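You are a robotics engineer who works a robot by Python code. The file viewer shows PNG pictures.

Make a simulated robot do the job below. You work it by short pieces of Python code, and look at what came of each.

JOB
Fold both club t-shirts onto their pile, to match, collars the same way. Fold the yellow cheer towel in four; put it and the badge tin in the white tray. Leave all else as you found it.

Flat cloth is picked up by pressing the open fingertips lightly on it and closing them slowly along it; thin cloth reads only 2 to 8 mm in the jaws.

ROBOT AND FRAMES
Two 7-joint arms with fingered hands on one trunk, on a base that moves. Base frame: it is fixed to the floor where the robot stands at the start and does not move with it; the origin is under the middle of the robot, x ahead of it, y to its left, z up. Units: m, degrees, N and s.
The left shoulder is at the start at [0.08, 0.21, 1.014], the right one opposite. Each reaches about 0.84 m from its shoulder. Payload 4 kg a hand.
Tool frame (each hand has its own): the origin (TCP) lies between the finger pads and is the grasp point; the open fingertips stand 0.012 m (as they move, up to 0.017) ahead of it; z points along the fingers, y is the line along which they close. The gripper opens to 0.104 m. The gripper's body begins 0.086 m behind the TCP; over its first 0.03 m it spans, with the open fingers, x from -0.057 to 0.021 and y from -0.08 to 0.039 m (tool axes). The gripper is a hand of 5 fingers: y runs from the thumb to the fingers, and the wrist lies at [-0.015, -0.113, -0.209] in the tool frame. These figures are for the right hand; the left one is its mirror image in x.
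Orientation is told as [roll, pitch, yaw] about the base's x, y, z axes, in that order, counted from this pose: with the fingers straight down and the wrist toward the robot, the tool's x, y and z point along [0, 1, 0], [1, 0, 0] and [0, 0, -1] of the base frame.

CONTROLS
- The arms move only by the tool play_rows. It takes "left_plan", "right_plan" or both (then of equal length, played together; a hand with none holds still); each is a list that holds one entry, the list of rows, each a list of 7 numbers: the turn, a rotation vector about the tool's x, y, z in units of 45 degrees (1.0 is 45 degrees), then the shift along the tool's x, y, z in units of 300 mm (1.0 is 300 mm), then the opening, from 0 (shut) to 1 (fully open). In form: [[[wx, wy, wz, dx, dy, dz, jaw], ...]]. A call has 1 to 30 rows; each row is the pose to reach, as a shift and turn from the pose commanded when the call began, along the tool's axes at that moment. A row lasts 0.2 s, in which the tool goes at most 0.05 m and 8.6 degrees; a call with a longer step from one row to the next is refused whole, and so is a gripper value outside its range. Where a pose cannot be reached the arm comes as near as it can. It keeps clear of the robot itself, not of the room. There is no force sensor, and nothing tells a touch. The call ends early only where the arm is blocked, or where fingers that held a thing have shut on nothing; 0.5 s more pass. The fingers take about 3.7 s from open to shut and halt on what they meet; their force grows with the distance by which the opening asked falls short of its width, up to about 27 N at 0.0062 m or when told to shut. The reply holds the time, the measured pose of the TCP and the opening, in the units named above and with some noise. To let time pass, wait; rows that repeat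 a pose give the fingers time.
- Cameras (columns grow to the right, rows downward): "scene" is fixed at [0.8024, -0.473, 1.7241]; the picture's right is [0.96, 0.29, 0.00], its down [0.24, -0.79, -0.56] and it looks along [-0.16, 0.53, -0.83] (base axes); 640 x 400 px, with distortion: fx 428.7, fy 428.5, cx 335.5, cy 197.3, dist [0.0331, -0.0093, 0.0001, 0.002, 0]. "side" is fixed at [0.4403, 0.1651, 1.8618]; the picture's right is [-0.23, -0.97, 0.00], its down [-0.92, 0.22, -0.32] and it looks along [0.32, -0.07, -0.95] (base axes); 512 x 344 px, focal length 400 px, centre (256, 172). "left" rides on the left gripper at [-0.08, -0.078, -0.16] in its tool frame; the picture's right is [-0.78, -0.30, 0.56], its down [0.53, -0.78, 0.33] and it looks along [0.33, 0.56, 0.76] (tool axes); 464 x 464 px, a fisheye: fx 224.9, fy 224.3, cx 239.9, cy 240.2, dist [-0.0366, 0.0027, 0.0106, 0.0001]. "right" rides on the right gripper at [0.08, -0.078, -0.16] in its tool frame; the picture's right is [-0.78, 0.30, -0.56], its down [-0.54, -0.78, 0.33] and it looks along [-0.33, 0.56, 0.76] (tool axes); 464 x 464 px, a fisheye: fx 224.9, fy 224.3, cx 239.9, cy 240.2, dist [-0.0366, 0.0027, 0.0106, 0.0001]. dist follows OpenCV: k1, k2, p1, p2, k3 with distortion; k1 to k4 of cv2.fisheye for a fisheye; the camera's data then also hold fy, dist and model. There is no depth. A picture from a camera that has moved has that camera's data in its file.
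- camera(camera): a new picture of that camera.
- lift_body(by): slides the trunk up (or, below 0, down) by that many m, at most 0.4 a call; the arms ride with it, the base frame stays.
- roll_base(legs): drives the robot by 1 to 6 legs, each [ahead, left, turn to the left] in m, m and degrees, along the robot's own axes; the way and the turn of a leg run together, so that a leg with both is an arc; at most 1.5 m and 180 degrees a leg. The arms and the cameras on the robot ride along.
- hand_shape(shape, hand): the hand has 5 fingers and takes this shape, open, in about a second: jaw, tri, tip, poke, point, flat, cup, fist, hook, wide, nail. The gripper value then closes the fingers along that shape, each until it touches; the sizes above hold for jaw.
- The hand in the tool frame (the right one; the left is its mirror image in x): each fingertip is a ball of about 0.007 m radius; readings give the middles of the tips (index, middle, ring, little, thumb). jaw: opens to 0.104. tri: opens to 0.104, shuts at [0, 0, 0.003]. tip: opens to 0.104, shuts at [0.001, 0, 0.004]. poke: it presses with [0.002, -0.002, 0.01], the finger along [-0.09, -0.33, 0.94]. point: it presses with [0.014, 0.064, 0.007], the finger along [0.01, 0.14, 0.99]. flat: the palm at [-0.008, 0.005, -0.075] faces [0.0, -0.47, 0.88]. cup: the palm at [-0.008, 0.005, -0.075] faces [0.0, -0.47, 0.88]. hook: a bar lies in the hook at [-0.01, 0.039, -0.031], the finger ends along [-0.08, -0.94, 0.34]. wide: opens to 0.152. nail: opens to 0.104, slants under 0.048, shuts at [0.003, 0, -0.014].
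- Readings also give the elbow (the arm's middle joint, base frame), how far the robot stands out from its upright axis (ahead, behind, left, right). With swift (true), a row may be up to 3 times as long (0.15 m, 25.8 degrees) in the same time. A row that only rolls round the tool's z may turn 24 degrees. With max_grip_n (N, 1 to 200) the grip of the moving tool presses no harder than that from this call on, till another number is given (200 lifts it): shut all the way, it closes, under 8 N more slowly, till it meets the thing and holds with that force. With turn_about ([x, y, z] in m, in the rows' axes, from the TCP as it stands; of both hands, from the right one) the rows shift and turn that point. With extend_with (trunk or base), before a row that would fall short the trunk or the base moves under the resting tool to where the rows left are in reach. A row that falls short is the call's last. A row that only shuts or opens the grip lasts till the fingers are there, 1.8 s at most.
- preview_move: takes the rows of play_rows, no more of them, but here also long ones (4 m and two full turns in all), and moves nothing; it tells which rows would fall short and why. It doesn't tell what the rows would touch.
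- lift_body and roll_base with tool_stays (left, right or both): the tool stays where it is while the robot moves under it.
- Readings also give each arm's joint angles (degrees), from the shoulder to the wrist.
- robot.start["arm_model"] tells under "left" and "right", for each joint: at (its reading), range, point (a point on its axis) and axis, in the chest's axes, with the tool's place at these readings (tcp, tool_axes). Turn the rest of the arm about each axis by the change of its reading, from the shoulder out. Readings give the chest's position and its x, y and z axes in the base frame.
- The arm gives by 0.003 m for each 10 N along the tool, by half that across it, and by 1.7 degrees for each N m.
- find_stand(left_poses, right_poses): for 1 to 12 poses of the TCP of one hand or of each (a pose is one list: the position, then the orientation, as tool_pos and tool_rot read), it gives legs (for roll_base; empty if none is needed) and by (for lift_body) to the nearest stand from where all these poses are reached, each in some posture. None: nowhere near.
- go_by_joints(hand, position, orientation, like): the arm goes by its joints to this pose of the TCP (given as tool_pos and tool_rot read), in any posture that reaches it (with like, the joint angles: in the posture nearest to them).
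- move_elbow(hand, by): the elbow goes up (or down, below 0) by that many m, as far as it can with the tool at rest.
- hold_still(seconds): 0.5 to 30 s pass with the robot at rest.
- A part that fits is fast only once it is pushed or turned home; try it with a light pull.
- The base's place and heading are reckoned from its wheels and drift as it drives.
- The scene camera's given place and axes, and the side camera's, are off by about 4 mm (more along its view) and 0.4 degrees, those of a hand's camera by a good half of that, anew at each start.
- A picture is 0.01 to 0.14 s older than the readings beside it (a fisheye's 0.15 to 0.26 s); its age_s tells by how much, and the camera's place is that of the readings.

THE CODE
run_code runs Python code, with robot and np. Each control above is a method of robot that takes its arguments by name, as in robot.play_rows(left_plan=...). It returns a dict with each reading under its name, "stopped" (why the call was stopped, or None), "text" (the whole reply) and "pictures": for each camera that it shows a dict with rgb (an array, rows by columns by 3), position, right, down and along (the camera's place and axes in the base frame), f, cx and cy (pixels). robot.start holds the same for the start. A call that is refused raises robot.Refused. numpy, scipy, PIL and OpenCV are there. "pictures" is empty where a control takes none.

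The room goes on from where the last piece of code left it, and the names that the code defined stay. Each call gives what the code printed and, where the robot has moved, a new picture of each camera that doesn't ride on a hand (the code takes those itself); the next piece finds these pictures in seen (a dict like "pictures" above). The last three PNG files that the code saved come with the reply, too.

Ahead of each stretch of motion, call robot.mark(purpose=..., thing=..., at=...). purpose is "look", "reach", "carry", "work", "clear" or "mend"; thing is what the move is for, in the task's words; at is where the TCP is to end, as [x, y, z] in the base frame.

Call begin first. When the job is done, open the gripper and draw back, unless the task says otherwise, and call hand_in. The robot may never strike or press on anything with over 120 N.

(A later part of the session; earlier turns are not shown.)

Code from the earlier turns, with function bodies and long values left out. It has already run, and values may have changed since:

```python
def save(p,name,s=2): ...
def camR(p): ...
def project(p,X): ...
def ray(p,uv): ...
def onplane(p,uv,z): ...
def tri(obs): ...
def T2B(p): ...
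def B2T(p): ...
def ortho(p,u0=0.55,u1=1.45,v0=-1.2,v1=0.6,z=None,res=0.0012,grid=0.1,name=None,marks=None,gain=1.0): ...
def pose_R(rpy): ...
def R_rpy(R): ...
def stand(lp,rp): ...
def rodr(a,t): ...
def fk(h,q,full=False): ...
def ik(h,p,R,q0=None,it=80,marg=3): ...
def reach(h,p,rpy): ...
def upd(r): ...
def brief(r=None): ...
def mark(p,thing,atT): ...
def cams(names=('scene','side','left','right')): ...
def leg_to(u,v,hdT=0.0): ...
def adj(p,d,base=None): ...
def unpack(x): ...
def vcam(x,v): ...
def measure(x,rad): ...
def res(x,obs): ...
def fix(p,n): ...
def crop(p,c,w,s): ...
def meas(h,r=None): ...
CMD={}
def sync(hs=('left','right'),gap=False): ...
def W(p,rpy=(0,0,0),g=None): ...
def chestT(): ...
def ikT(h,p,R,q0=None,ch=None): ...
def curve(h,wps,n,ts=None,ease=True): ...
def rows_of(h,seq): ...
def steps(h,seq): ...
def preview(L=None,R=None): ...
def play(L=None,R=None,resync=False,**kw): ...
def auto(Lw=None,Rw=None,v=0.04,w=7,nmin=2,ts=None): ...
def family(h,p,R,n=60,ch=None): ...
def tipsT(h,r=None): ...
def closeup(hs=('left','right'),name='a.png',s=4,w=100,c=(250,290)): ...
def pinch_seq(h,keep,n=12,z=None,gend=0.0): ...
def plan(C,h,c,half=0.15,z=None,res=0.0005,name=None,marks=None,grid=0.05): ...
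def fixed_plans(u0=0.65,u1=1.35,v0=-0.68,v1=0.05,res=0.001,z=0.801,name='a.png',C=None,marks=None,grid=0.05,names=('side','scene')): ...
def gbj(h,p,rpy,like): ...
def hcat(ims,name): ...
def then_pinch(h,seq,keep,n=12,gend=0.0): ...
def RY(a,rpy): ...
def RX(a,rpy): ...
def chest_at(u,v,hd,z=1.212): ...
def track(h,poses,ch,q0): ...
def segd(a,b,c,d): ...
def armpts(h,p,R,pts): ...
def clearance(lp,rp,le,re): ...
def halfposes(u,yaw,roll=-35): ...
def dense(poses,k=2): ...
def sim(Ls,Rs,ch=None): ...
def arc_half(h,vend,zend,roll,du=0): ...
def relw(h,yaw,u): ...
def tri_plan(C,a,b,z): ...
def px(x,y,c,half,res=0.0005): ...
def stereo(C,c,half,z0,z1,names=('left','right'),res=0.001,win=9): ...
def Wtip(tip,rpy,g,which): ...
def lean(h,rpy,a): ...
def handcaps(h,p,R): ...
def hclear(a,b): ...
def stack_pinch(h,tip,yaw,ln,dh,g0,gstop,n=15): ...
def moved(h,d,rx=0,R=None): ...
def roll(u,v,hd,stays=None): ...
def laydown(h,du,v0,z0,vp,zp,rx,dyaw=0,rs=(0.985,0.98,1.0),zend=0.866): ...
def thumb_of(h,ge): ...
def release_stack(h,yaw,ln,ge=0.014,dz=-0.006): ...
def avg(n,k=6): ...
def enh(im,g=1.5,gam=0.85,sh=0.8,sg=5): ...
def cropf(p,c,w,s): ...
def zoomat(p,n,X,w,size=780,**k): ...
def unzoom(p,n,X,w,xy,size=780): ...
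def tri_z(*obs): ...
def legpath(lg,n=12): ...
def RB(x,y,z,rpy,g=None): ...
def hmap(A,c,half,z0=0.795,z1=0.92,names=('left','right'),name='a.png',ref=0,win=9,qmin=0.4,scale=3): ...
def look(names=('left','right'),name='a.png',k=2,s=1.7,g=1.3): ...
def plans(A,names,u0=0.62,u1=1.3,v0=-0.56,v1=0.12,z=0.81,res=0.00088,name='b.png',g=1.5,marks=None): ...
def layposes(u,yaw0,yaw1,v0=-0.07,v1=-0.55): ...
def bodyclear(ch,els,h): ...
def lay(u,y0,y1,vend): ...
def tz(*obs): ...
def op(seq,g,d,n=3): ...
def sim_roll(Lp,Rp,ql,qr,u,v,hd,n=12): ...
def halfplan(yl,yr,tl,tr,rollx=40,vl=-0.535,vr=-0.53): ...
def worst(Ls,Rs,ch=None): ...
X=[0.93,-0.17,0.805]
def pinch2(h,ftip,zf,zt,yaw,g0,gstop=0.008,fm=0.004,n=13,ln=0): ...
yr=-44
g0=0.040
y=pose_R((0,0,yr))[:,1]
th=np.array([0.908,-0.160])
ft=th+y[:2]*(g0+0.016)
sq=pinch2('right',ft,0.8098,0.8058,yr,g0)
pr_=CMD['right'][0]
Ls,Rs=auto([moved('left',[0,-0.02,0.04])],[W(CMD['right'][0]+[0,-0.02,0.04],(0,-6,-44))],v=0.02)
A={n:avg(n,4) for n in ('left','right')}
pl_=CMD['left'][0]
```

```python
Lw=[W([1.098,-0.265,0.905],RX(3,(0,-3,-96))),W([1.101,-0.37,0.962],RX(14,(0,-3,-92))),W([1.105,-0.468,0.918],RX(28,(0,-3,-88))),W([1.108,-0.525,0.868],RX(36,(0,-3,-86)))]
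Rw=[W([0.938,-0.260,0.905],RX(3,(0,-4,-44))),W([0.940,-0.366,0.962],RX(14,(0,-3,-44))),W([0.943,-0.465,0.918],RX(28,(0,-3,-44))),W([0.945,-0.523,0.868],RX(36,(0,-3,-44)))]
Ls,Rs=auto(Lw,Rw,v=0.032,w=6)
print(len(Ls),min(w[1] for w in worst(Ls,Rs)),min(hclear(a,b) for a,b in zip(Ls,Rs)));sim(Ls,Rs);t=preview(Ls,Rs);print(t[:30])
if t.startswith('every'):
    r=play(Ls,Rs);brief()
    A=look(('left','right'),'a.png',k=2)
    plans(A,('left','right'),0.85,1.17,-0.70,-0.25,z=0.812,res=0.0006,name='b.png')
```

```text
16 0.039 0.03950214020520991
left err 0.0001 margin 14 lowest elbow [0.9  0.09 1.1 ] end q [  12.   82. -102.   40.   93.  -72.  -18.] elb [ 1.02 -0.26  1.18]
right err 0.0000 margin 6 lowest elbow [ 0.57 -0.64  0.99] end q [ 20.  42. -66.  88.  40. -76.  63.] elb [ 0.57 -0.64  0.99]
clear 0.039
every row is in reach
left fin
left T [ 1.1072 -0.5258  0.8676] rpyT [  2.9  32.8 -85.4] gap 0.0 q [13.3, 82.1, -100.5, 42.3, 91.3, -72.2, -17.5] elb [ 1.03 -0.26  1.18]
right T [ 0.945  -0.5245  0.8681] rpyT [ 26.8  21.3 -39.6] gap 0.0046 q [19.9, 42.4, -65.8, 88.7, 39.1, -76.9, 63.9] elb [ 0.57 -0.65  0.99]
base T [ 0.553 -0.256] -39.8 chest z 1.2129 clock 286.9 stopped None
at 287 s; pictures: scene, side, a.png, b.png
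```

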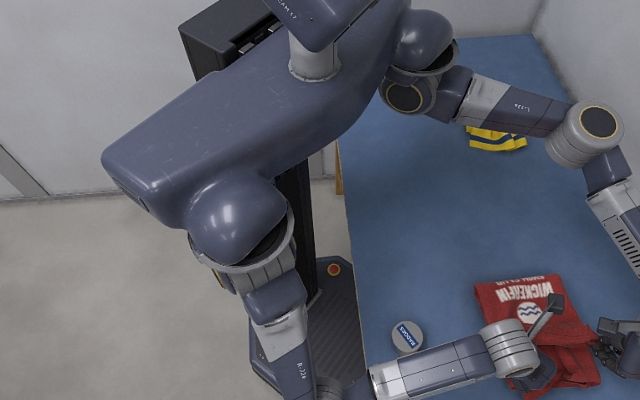

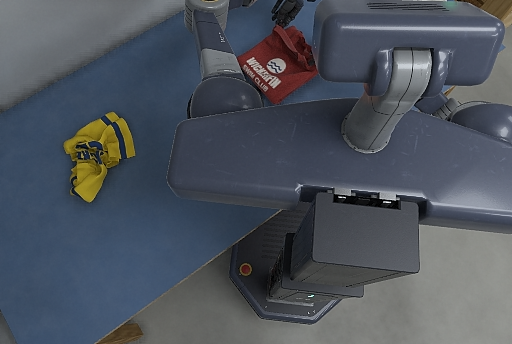

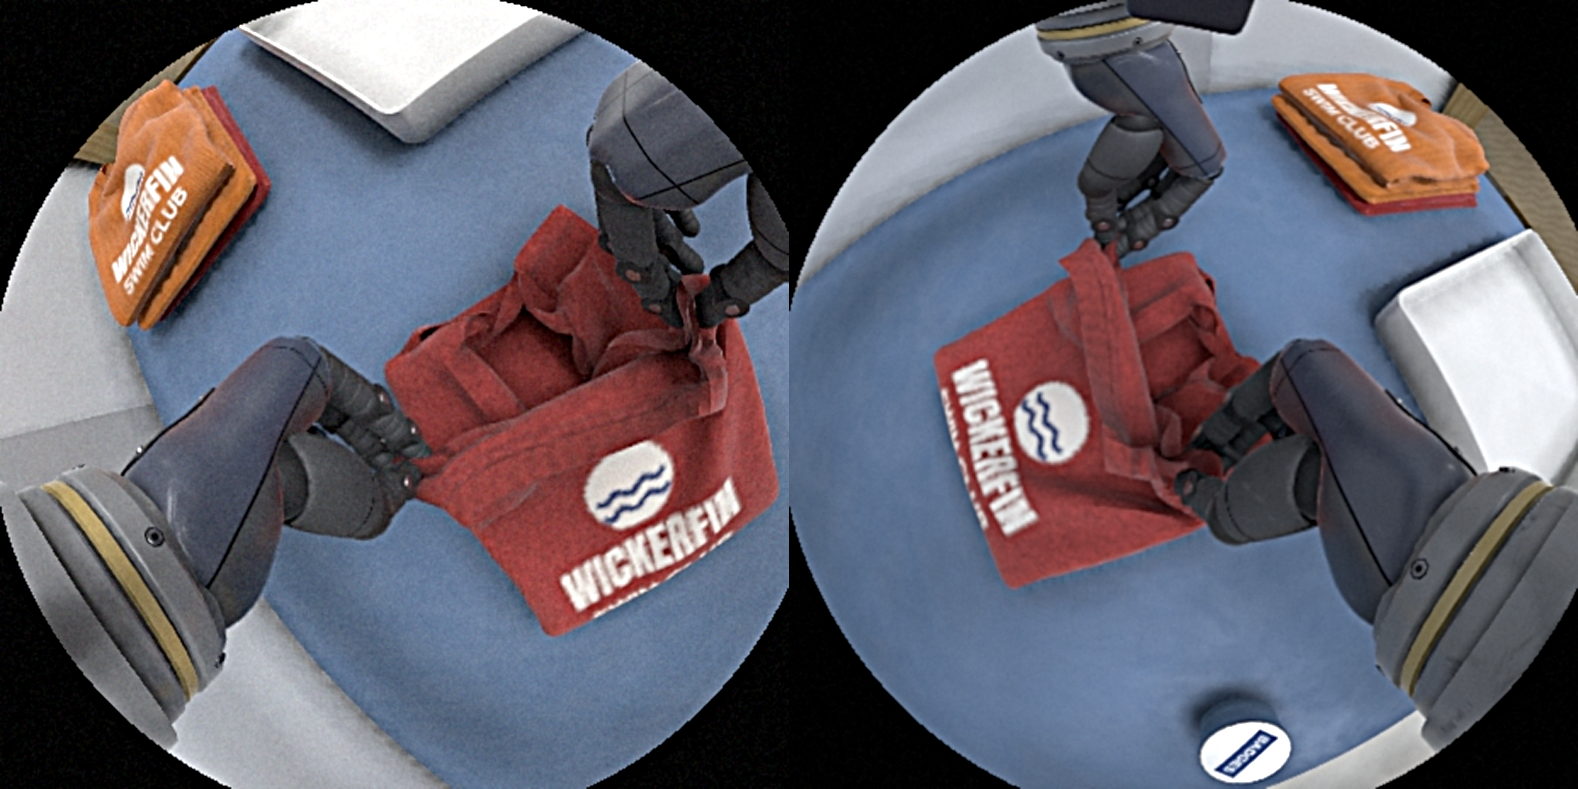

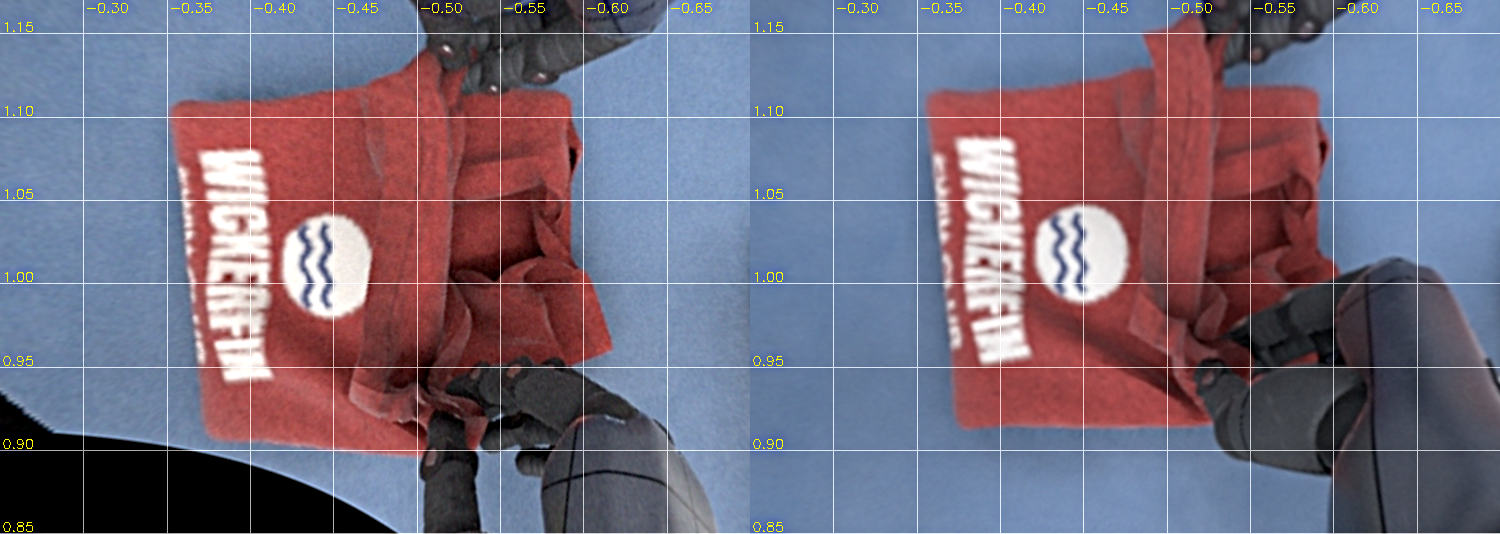

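```python
Lw=[W([1.108,-0.550,0.855],RX(39,(0,-3,-84))),W([1.107,-0.572,0.838],RX(40,(0,-3,-82)))]
Rw=[W([0.948,-0.540,0.857],RX(39,(0,-3,-44))),W([0.950,-0.552,0.842],RX(40,(0,-3,-44)))]
Ls,Rs=auto(Lw,Rw,v=0.018,w=6)
Ls2=op(Ls,0.03,[0.002,-0.008,0.006],3);Rs2=op(Rs,0.032,[0.0,-0.010,0.008],3)
old=dict(CMD);CMD['left']=Ls2[-1];CMD['right']=Rs2[-1]
Ls3,Rs3=auto([W([1.112,-0.595,0.868],RX(32,(0,-3,-80)),0.04),W([1.105,-0.575,0.915],RX(8,(0,-3,-74)),0.05)],[W([0.948,-0.578,0.872],RX(32,(0,-3,-44)),0.04),W([0.945,-0.565,0.915],RX(8,(0,-3,-42)),0.05)],v=0.03,w=7)
CMD.update(old)
La,Ra=Ls+Ls2+Ls3,Rs+Rs2+Rs3
print(len(La),min(w[1] for w in worst(La,Ra)),min(hclear(a,b) for a,b in zip(La,Ra)));sim(La,Ra);t=preview(La,Ra);print(t[:30])
if t.startswith('every'):
    r=play(Ls,Rs);mark('clear','red club t-shirt',Ls3[-1][0]);r=play(Ls2+Ls3,Rs2+Rs3,resync=True);brief()
    A=look(('left','right'),'a.png',k=3)
    plans(A,('left','right'),0.87,1.17,-0.68,-0.32,z=0.822,res=0.00045,name='b.png')
```

```text
14 0.042 0.039821453024524625
left err 0.0036 margin 3 lowest elbow [ 0.96 -0.36  1.15] end q [  28.   85. -100.   67.   83.  -47.    7.] elb [ 1.05 -0.19  1.19]
right err 0.0003 margin 26 lowest elbow [ 0.56 -0.65  0.98] end q [ 15.  53. -73.  96.  22. -89.  69.] elb [ 0.6  -0.67  1.03]
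clear 0.042
every row is in reach
left fin
left T [ 1.1046 -0.5742  0.915 ] rpyT [  2.3   4.7 -74. ] gap 0.0491 q [28.4, 85.8, -100.7, 67.8, 83.3, -46.6, 8.0] elb [ 1.05 -0.19  1.2 ]
right T [ 0.9458 -0.5661  0.9156] rpyT [  6.    2.2 -41.9] gap 0.0489 q [15.2, 52.6, -72.5, 95.9, 21.6, -89.5, 68.3] elb [ 0.6  -0.67  1.03]
base T [ 0.553 -0.256] -39.8 chest z 1.2128 clock 292.1 stopped None
at 292 s; pictures: scene, side, a.png, b.png
```

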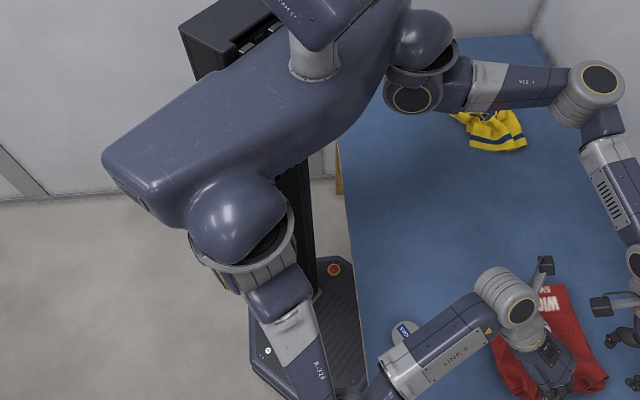

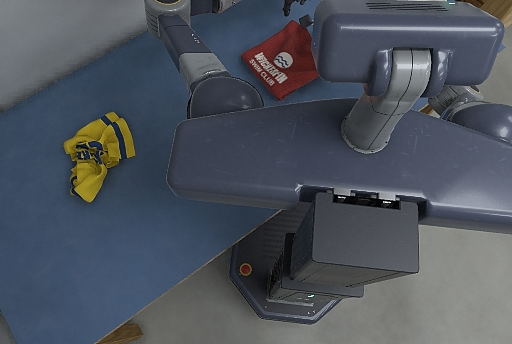

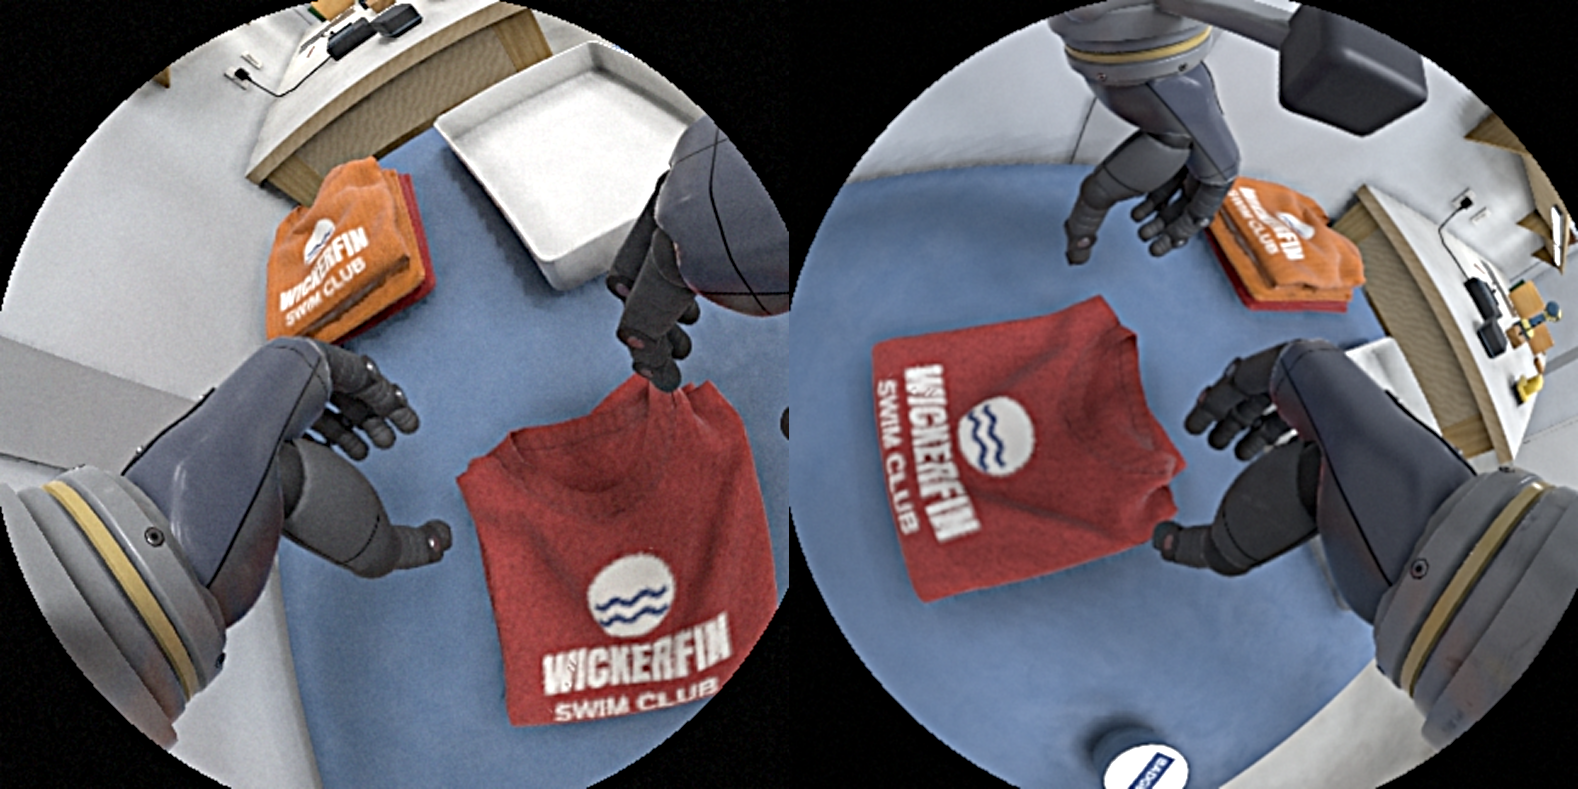

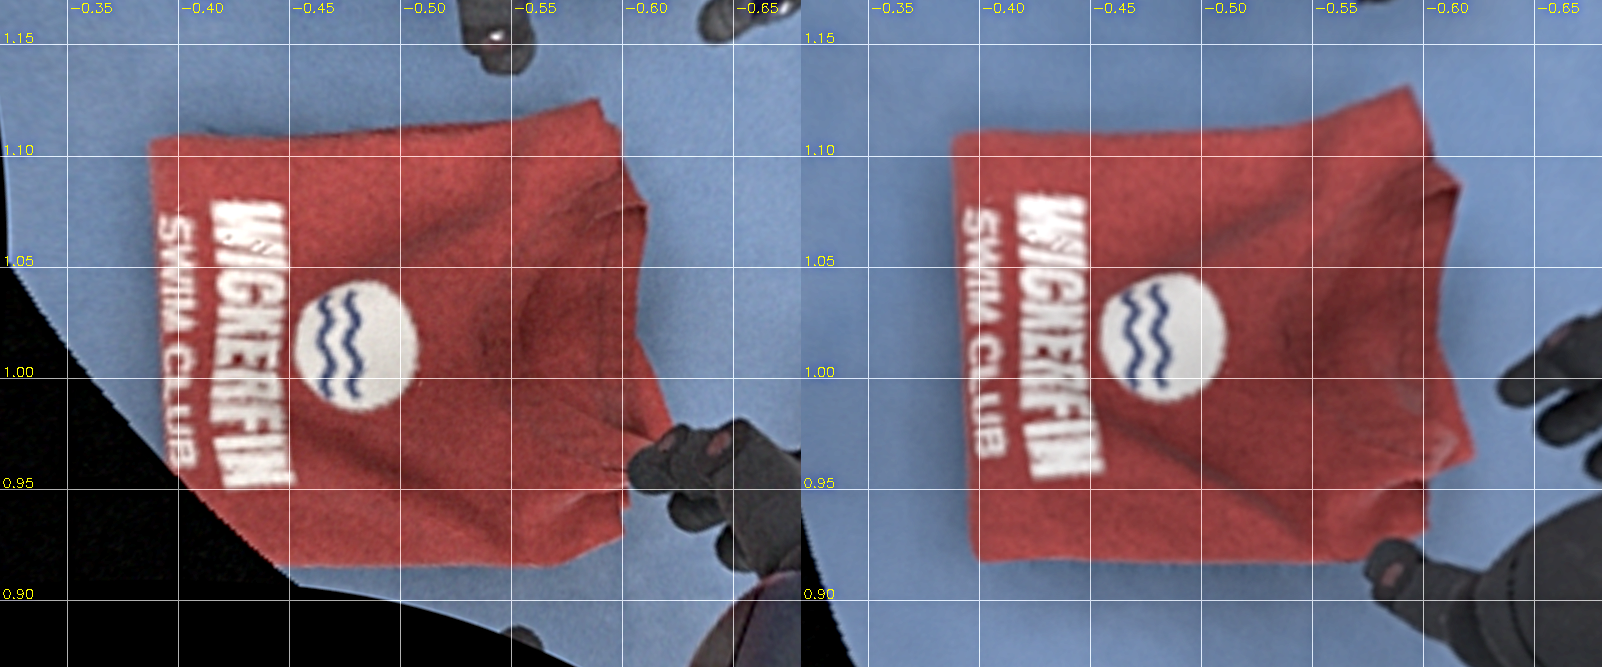

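```python
g0=0.074
tl=[1.078,-0.549,0.8145];tr=[0.947,-0.556,0.8145]
yl,yr=-75,-49
sl=stack_pinch('left',tl,yl,5,0.0072,g0,0.018);sr=stack_pinch('right',tr,yr,0,0.0074,g0,0.018)
wl=Wtip(tl,lean('left',(0,np.degrees(np.arcsin(0.0072/0.09)),yl),5),g0,'thumb');wr=Wtip(tr,lean('right',(0,np.degrees(np.arcsin(0.0074/0.09)),yr),0),g0,'thumb')
Ls,Rs=auto([W(wl[0]+[0,0,0.04],wl[1],g0),wl],[W(wr[0]+[0,0,0.04],wr[1],g0),wr],v=0.02,w=6)
La,Ra=Ls+sl,Rs+sr
print(len(La),min(w[1] for w in worst(La,Ra)),min(hclear(a,b) for a,b in zip(La,Ra)));sim(La,Ra);t=preview(Ls,Rs);print(t[:600])
for h,w_ in (('left',wl),('right',wr)):
    sx=1 if h=='right' else -1
    print(h,[(w_[0]+w_[1]@np.array([x*sx,y,z])).round(3) for x,y,z in ((0.006,0.045,0.004),(-0.011,0.045,0.004),(-0.028,0.046,0),(0,-0.045,0.003))])
print(tri_plan(A,(1.125,-0.589),(1.131,-0.593),0.822),tri_plan(A,(1.077,-0.611),(1.087,-0.617),0.822),tri_plan(A,(0.93,-0.600),(0.932,-0.602),0.822))
```

```text
24 0.01 0.008745096910483346
left err 0.0002 margin 39 lowest elbow [ 1.03 -0.21  1.12] end q [  22.   74. -101.   53.   90.  -47.   -3.] elb [ 1.03 -0.21  1.13]
right err 0.0002 margin 26 lowest elbow [ 0.62 -0.64  1.01] end q [  6.  50. -72.  73.  24. -84.  70.] elb [ 0.63 -0.64  1.02]
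clear 0.010
every row is in reach
left fingertips at the last pose, as now bent (base frame): [[1.248, -0.159, 0.808], [1.262, -0.149, 0.807], [1.276, -0.138, 0.809], [1.291, -0.132, 0.82], [1.214, -0.105, 0.814]]
right fingertips at the last pose, as now bent (base frame): [[1.158, -0.18, 0.807], [1.151, -0.195, 0.807], [1.144, -0.211, 0.811], [1.139, -0.225, 0.823], [1.098, -0.157, 0.813]]
left [array([ 1.095, -0.637,  0.807]), array([ 1.112, -0.633,  0.805]), array([ 1.129, -0.629,  0.808]), array([ 1.078, -0.549,  0.814])]
right [array([ 1.01 , -0.62 ,  0.806]), array([ 0.997, -0.631,  0.806]), array([ 0.986, -0.643,  0.81 ]), array([ 0.947, -0.556,  0.814])]
(array([ 1.1157, -0.5843,  0.8423]), array([0.7, 0.5])) (array([ 1.0687, -0.601 ,  0.853 ]), array([1.2, 1. ])) (array([ 0.9322, -0.598 ,  0.8301]), array([0.1, 0.1]))
at 292 s; pictures: scene, side
```

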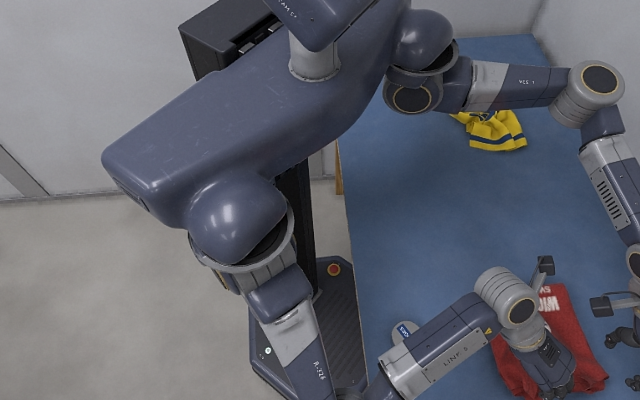

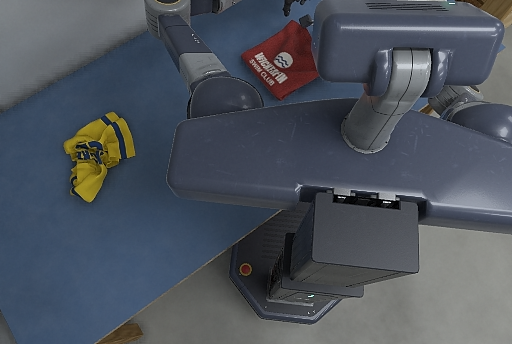

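```python
tl=[1.081,-0.546,0.8145];tr=[0.945,-0.556,0.8145]
yl,yr=-78,-48
sl=stack_pinch('left',tl,yl,5,0.0068,g0,0.018);sr=stack_pinch('right',tr,yr,0,0.0074,g0,0.018)
wl=Wtip(tl,lean('left',(0,np.degrees(np.arcsin(0.0068/0.09)),yl),5),g0,'thumb');wr=Wtip(tr,lean('right',(0,np.degrees(np.arcsin(0.0074/0.09)),yr),0),g0,'thumb')
Ls,Rs=auto([W(wl[0]+[0,0,0.05],wl[1],g0),wl],[W(wr[0]+[0,0,0.05],wr[1],g0),wr],v=0.02,w=6)
La,Ra=Ls+sl,Rs+sr
hc=min(hclear(a,b) for a,b in zip(La,Ra));print(len(La),hc);t=preview(La,Ra);print(t[:30])
if t.startswith('every') and hc>0.012:
    mark('reach','red club t-shirt',La[-1][0])
    r=play(La,Ra);brief();C=closeup(w=130,s=3);print(tipsT('left').round(4),tipsT('right').round(4))
```

```text
24 0.0034136970851346565
every row is in reach
left fin
at 292 s; pictures: scene, side
```

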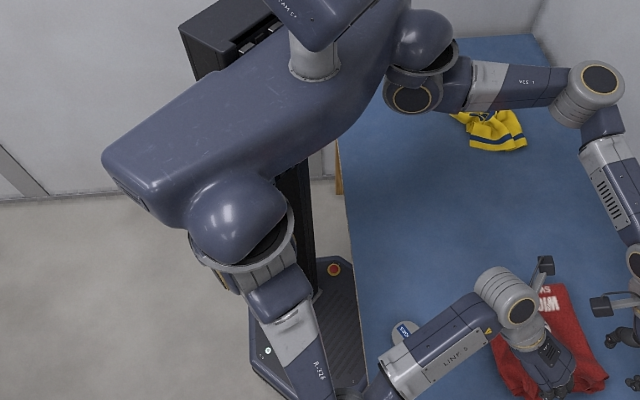

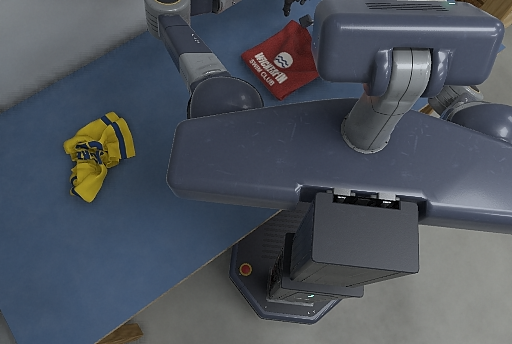

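```python
tl=[1.080,-0.547,0.8145];tr=[0.945,-0.560,0.8145]
for yl,yr in ((-75,-46),(-74,-45),(-73,-44),(-72,-43)):
    sl=stack_pinch('left',tl,yl,5,0.0068,g0,0.018);sr=stack_pinch('right',tr,yr,0,0.0074,g0,0.018)
    wl=Wtip(tl,lean('left',(0,np.degrees(np.arcsin(0.0068/0.09)),yl),5),g0,'thumb');wr=Wtip(tr,lean('right',(0,np.degrees(np.arcsin(0.0074/0.09)),yr),0),g0,'thumb')
    Ls,Rs=auto([W(wl[0]+[0,0,0.05],wl[1],g0),wl],[W(wr[0]+[0,0,0.05],wr[1],g0),wr],v=0.02,w=6)
    La,Ra=Ls+sl,Rs+sr
    hc=min(hclear(a,b) for a,b in zip(La,Ra));print(yl,yr,len(La),hc)
    if hc>0.014:break
t=preview(La,Ra);print(t[:30])
if t.startswith('every') and hc>0.012:
    mark('reach','red club t-shirt',La[-1][0])
    r=play(La,Ra);brief();C=closeup(w=130,s=3);print(tipsT('left').round(4),tipsT('right').round(4))
```

```text
-75 -46 24 0.005872694773636052
-74 -45 24 0.008128514649213724
-73 -44 24 0.010381078244135766
-72 -43 24 0.01263007571569381
every row is in reach
left fin
left T [ 1.0864 -0.563   0.8155] rpyT [ -5.   11.3 -71.8] gap 0.007 q [24.2, 74.7, -102.8, 55.9, 88.0, -45.1, 2.3] elb [ 1.04 -0.2   1.14]
right T [ 0.9572 -0.5716  0.815 ] rpyT [ -0.1  12.5 -43.2] gap 0.0151 q [7.9, 50.3, -72.8, 74.5, 25.4, -81.5, 63.6] elb [ 0.62 -0.65  1.02]
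base T [ 0.553 -0.256] -39.8 chest z 1.2131 clock 297.6 stopped None
[[ 1.0766 -0.5747  0.81  ]
 [ 1.0991 -0.5683  0.8098]
 [ 1.1145 -0.5579  0.8127]
 [ 1.1312 -0.5576  0.8219]
 [ 1.0816 -0.5532  0.8168]] [[ 0.9733 -0.5799  0.8068]
 [ 0.9611 -0.5906  0.8082]
 [ 0.9472 -0.5997  0.8117]
 [ 0.9405 -0.6128  0.8237]
 [ 0.956  -0.5681  0.8153]]
at 298 s; pictures: scene, side, a.png
```

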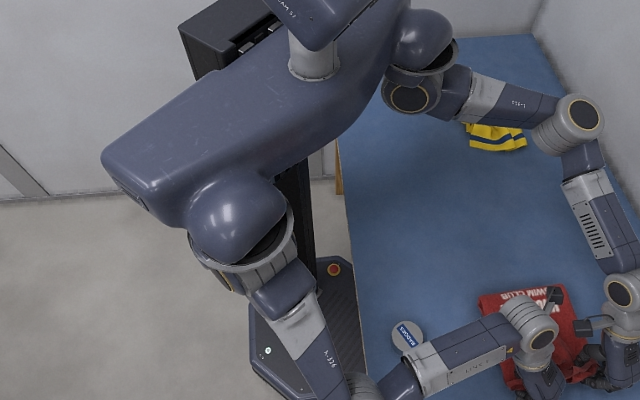

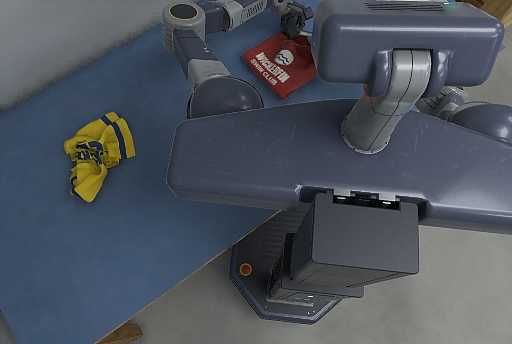

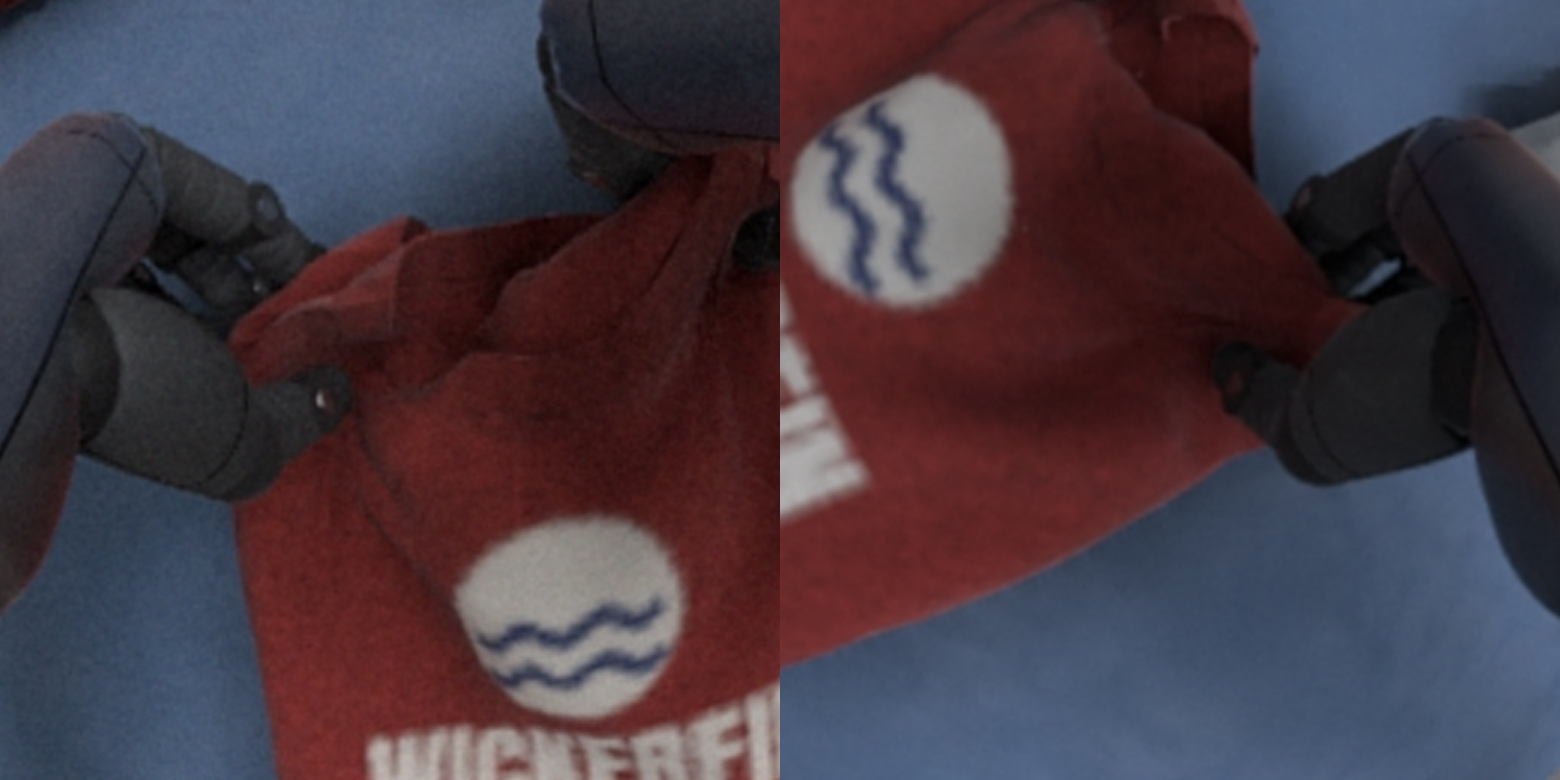

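```python
A={n:avg(n,6) for n in ('left','right','scene')};pl_=CMD['left'][0];pr_=CMD['right'][0]
hcat([zoomat(A['left'],'left',pl_+[0,-0.01,0.01],60,size=700,g=2.2),zoomat(A['right'],'right',pl_+[0,0,0.01],45,size=700,g=2.2)],'a.png')
hcat([zoomat(A['left'],'left',pr_+[0,-0.01,0.01],60,size=700,g=2.2),zoomat(A['scene'],'scene',[1.03,-0.56,0.82],75,size=700,g=1.8)],'b.png')
brief()
```

```text
left T [ 1.0864 -0.563   0.8155] rpyT [ -5.   11.3 -71.8] gap 0.007 q [24.2, 74.7, -102.8, 55.9, 88.0, -45.1, 2.3] elb [ 1.04 -0.2   1.14]
right T [ 0.9572 -0.5716  0.815 ] rpyT [ -0.1  12.5 -43.2] gap 0.0151 q [7.9, 50.3, -72.8, 74.5, 25.4, -81.5, 63.6] elb [ 0.62 -0.65  1.02]
base T [ 0.553 -0.256] -39.8 chest z 1.2131 clock 297.6 stopped None
at 298 s; pictures: a.png, b.png
```

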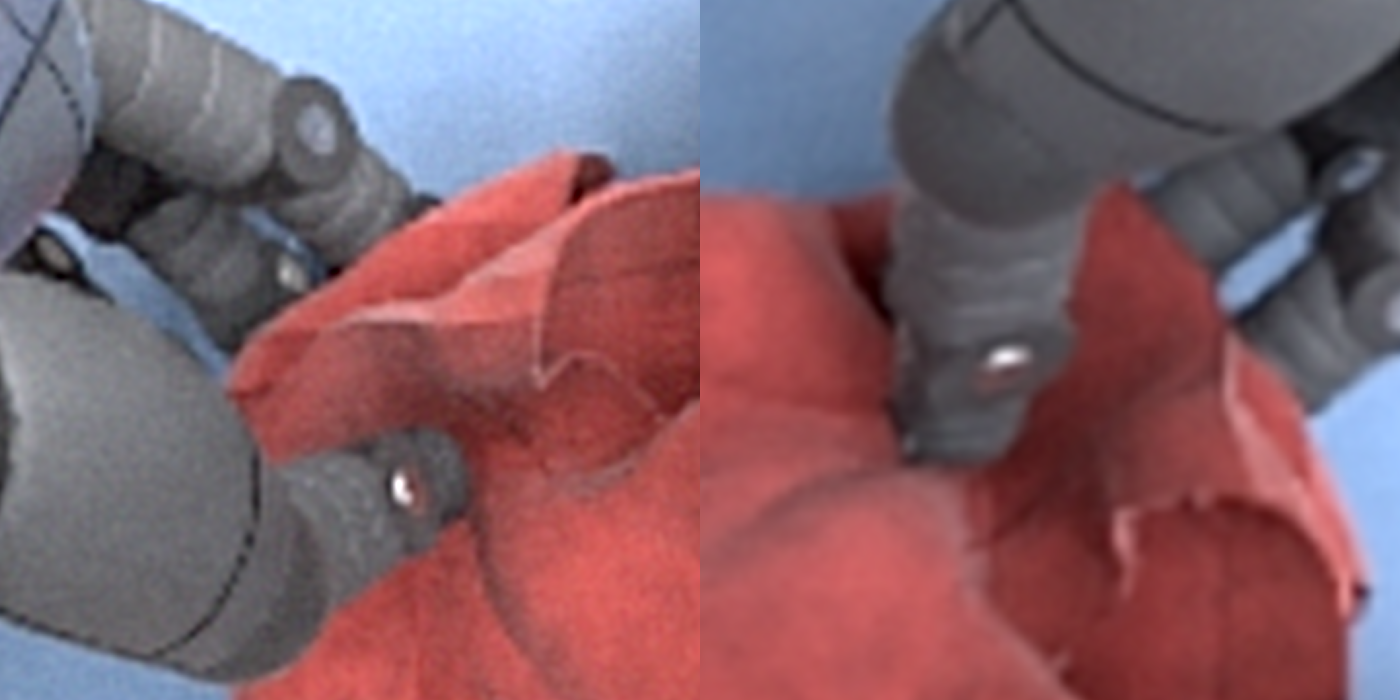

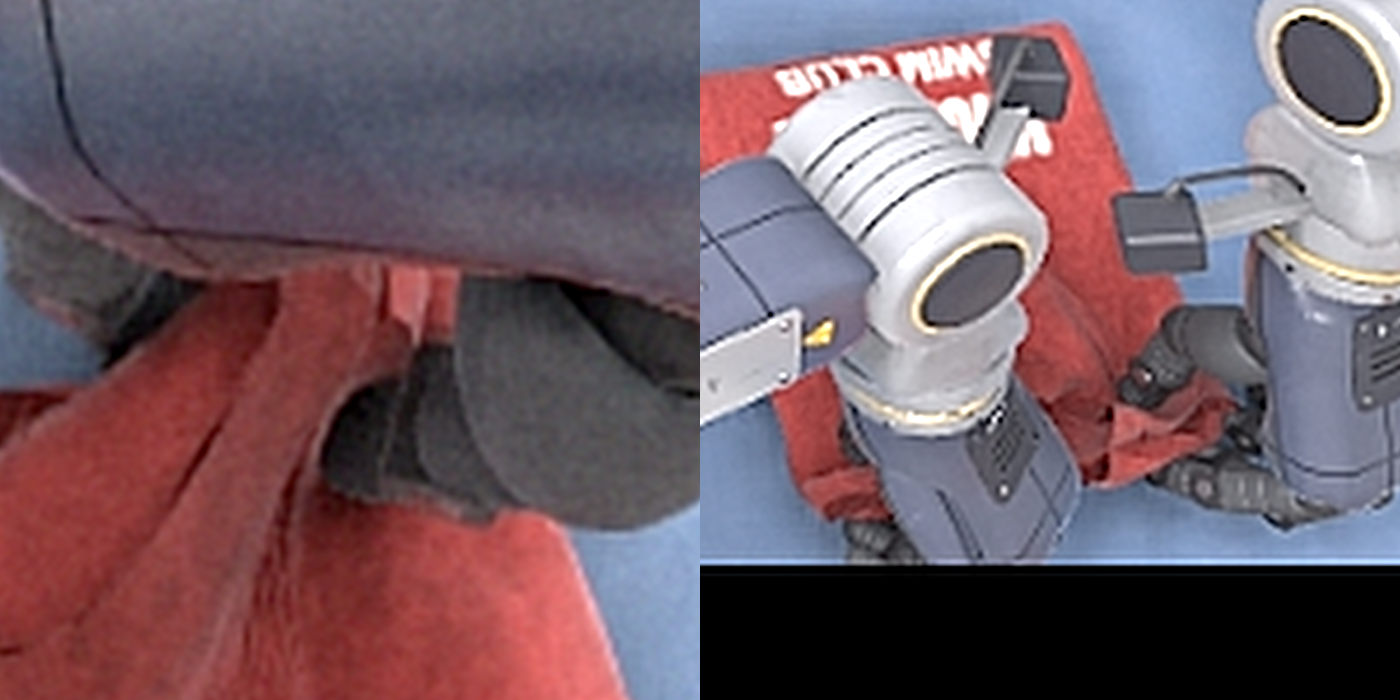

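```python
offs=[([0.002,0.01,0.04],0),([0.01,0.07,0.135],-4),([0.04,0.135,0.205],-8),([0.118,0.163,0.275],-10)]
Ls,Rs=auto([moved('left',d,a) for d,a in offs],[moved('right',d,a) for d,a in offs],v=0.03,w=5)
print(len(Ls),min(w[1] for w in worst(Ls,Rs)),min(hclear(a,b) for a,b in zip(Ls,Rs)));sim(Ls,Rs);t=preview(Ls,Rs);print(t[:200])
print(legpath(leg_to(0.598,-0.712,-40)))
```

```text
16 0.014 0.012630075715693783
left err 0.0002 margin 28 lowest elbow [ 1.04 -0.2   1.14] end q [ 55.  96. -81.  63. 111. -72. -22.] elb [ 1.04 -0.05  1.24]
right err 0.0002 margin 4 lowest elbow [ 0.62 -0.65  1.02] end q [ -38.   91.  -61.   36.   34. -103.   63.] elb [ 0.78 -0.5   1.21]
clear 0.014
every row is in reach
left fingertips at the last pose, as now bent (base frame): [[1.258, 0.076, 1.087], [1.279, 0.09, 1.084], [1.289, 0.106, 1.084], [1.302, 0.116, 1.095], [1.257, 0.099, 1.088]]
rig
[[  0.56   -0.29  -40.      0.568]
 [  0.56   -0.33  -40.      0.571]
 [  0.56   -0.37  -40.      0.575]
 [  0.57   -0.41  -40.      0.579]
 [  0.57   -0.45  -40.      0.583]
 [  0.58   -0.48  -40.      0.586]
 [  0.58   -0.52  -40.      0.59 ]
 [  0.58   -0.56  -40.      0.594]
 [  0.59   -0.6   -40.      0.598]
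 [  0.59   -0.64  -40.      0.601]
 [  0.59   -0.67  -40.      0.605]
 [  0.6    -0.71  -40.      0.609]]
at 298 s; pictures: scene, side
```

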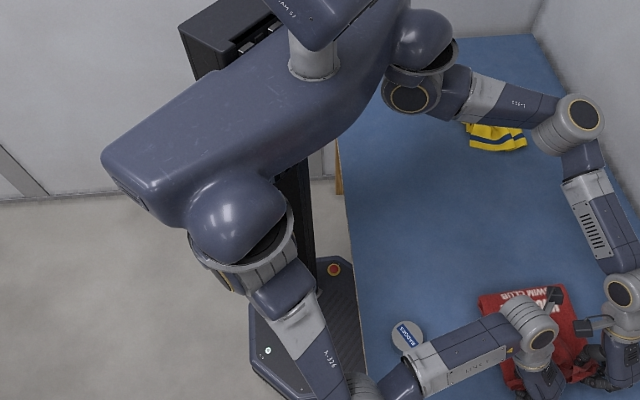

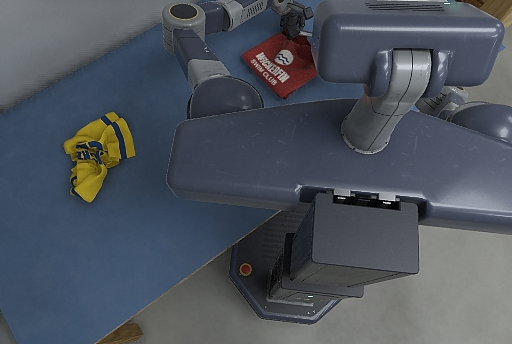

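```python
mark('carry','red club t-shirt',[1.271,-0.967,0.895])
r=play(Ls,Rs);brief()
A=look(('left','right'),'a.png',k=2)
B={n:avg(n,3) for n in ('scene','side')}
hcat([zoomat(B['scene'],'scene',[1.14,-0.4,1.0],100,size=700,g=1.5),zoomat(B['side'],'side',[1.14,-0.4,0.98],70,size=700,g=1.5)],'b.png')
```

```text
left T [ 1.204  -0.4007  1.089 ] rpyT [ -7.9   2.  -72.4] gap 0.0 q [54.9, 96.1, -80.2, 64.1, 111.1, -71.4, -21.3] elb [ 1.03 -0.05  1.24]
right T [ 1.076  -0.4086  1.0883] rpyT [ -7.4   5.9 -44. ] gap 0.0151 q [-37.5, 91.7, -61.9, 36.5, 34.9, -102.8, 63.5] elb [ 0.78 -0.5   1.21]
base T [ 0.553 -0.256] -39.8 chest z 1.2125 clock 302.6 stopped None
at 303 s; pictures: scene, side, a.png, b.png
```

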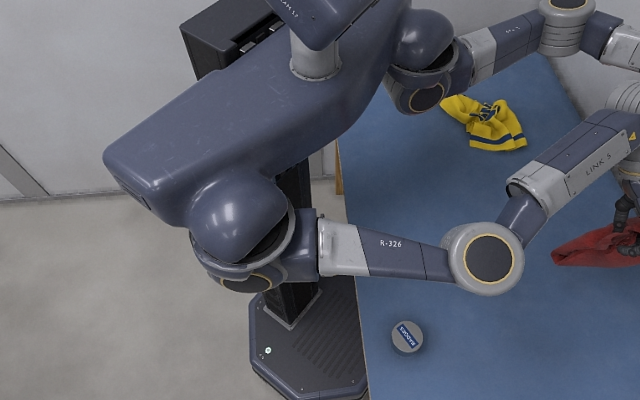

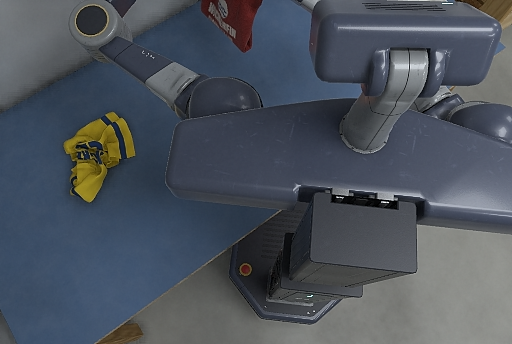

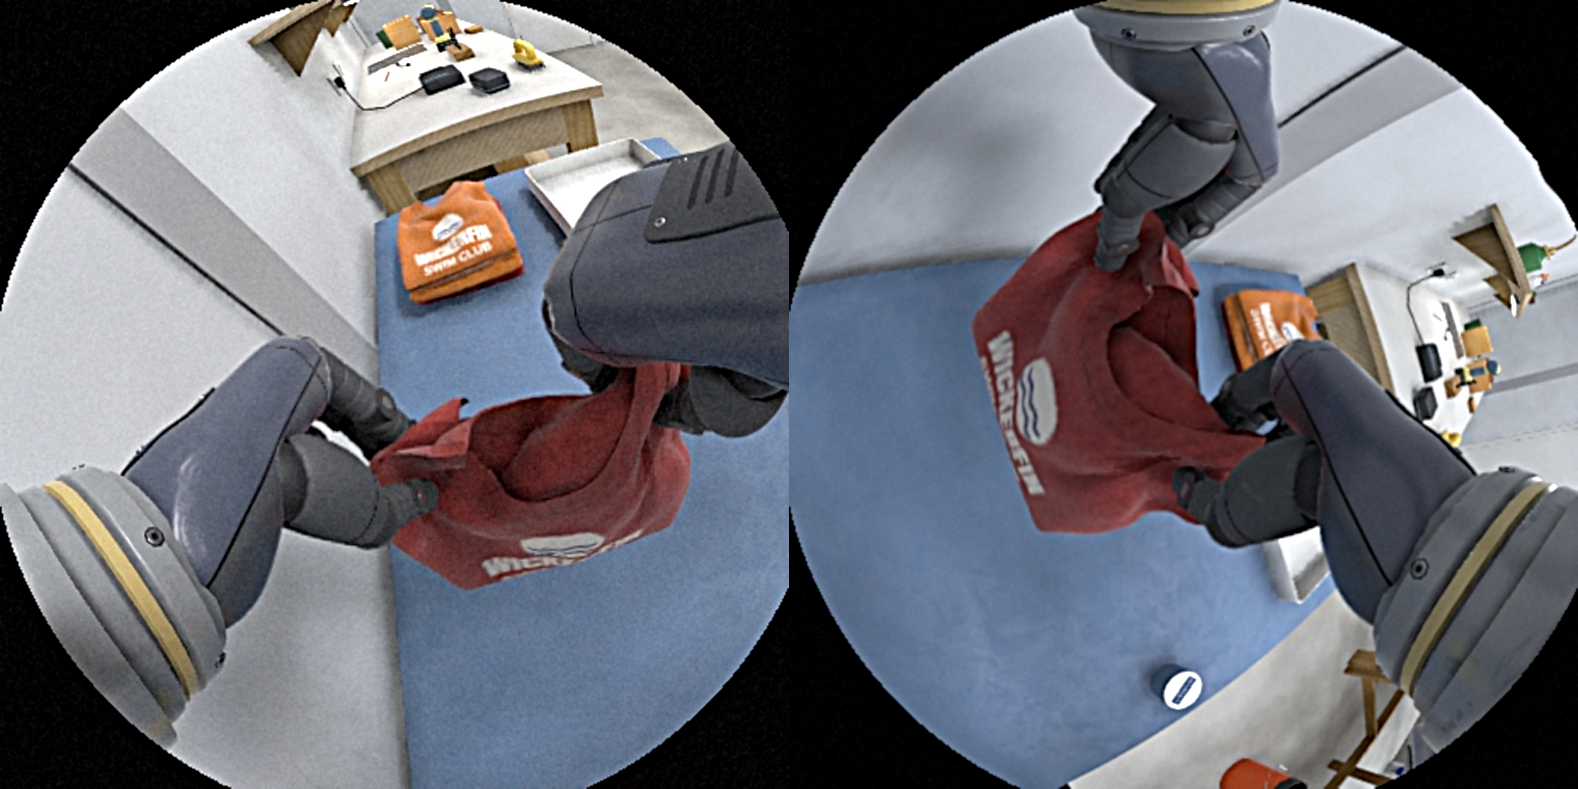

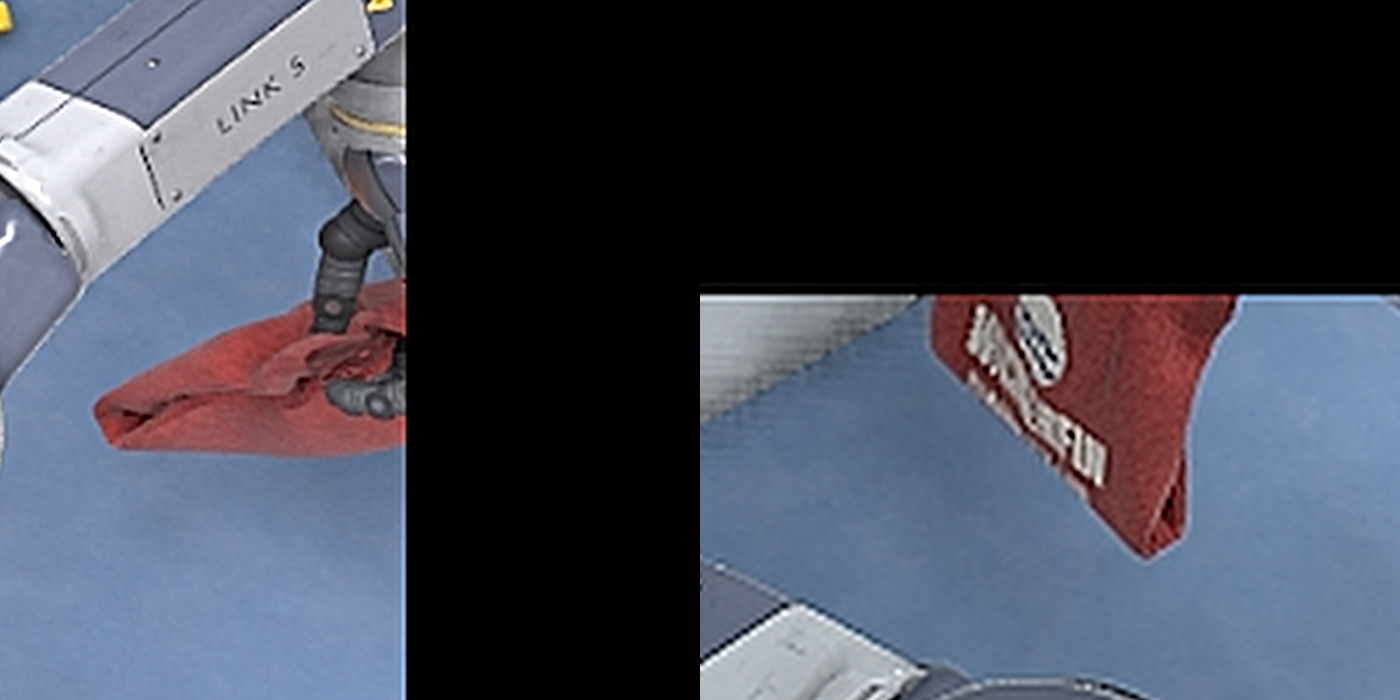

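```python
def st(A,a,b,s=1.7):
    X,e=tri([(fix(A['left'],'left'),np.array(a)/s),(fix(A['right'],'right'),(np.array(b)-[789,0])/s)]);return B2T(X).round(3),np.round(e,1)
print(st(A,(466,588),(973,318)),st(A,(672,527),(1037,530)))
r=roll(0.598,-0.712,-40);brief()
A=look(('left','right'),'a.png',k=3)
```

```text
(array([ 1.223, -0.338,  0.955]), array([1.3, 1.2])) (array([ 1.051, -0.359,  0.95 ]), array([0.8, 0.8]))
left T [ 1.2569 -0.8617  1.0892] rpyT [ -7.9   2.1 -72.2] gap 0.0 q [54.8, 96.2, -80.2, 64.1, 111.1, -71.5, -21.1] elb [ 1.09 -0.51  1.24]
right T [ 1.129  -0.8693  1.0879] rpyT [ -7.3   6.  -43.9] gap 0.0151 q [-37.4, 91.6, -61.9, 36.7, 34.9, -102.9, 63.5] elb [ 0.83 -0.96  1.21]
base T [ 0.61  -0.719] -39.8 chest z 1.2125 clock 306.2 stopped None
at 307 s; pictures: scene, side, a.png
```

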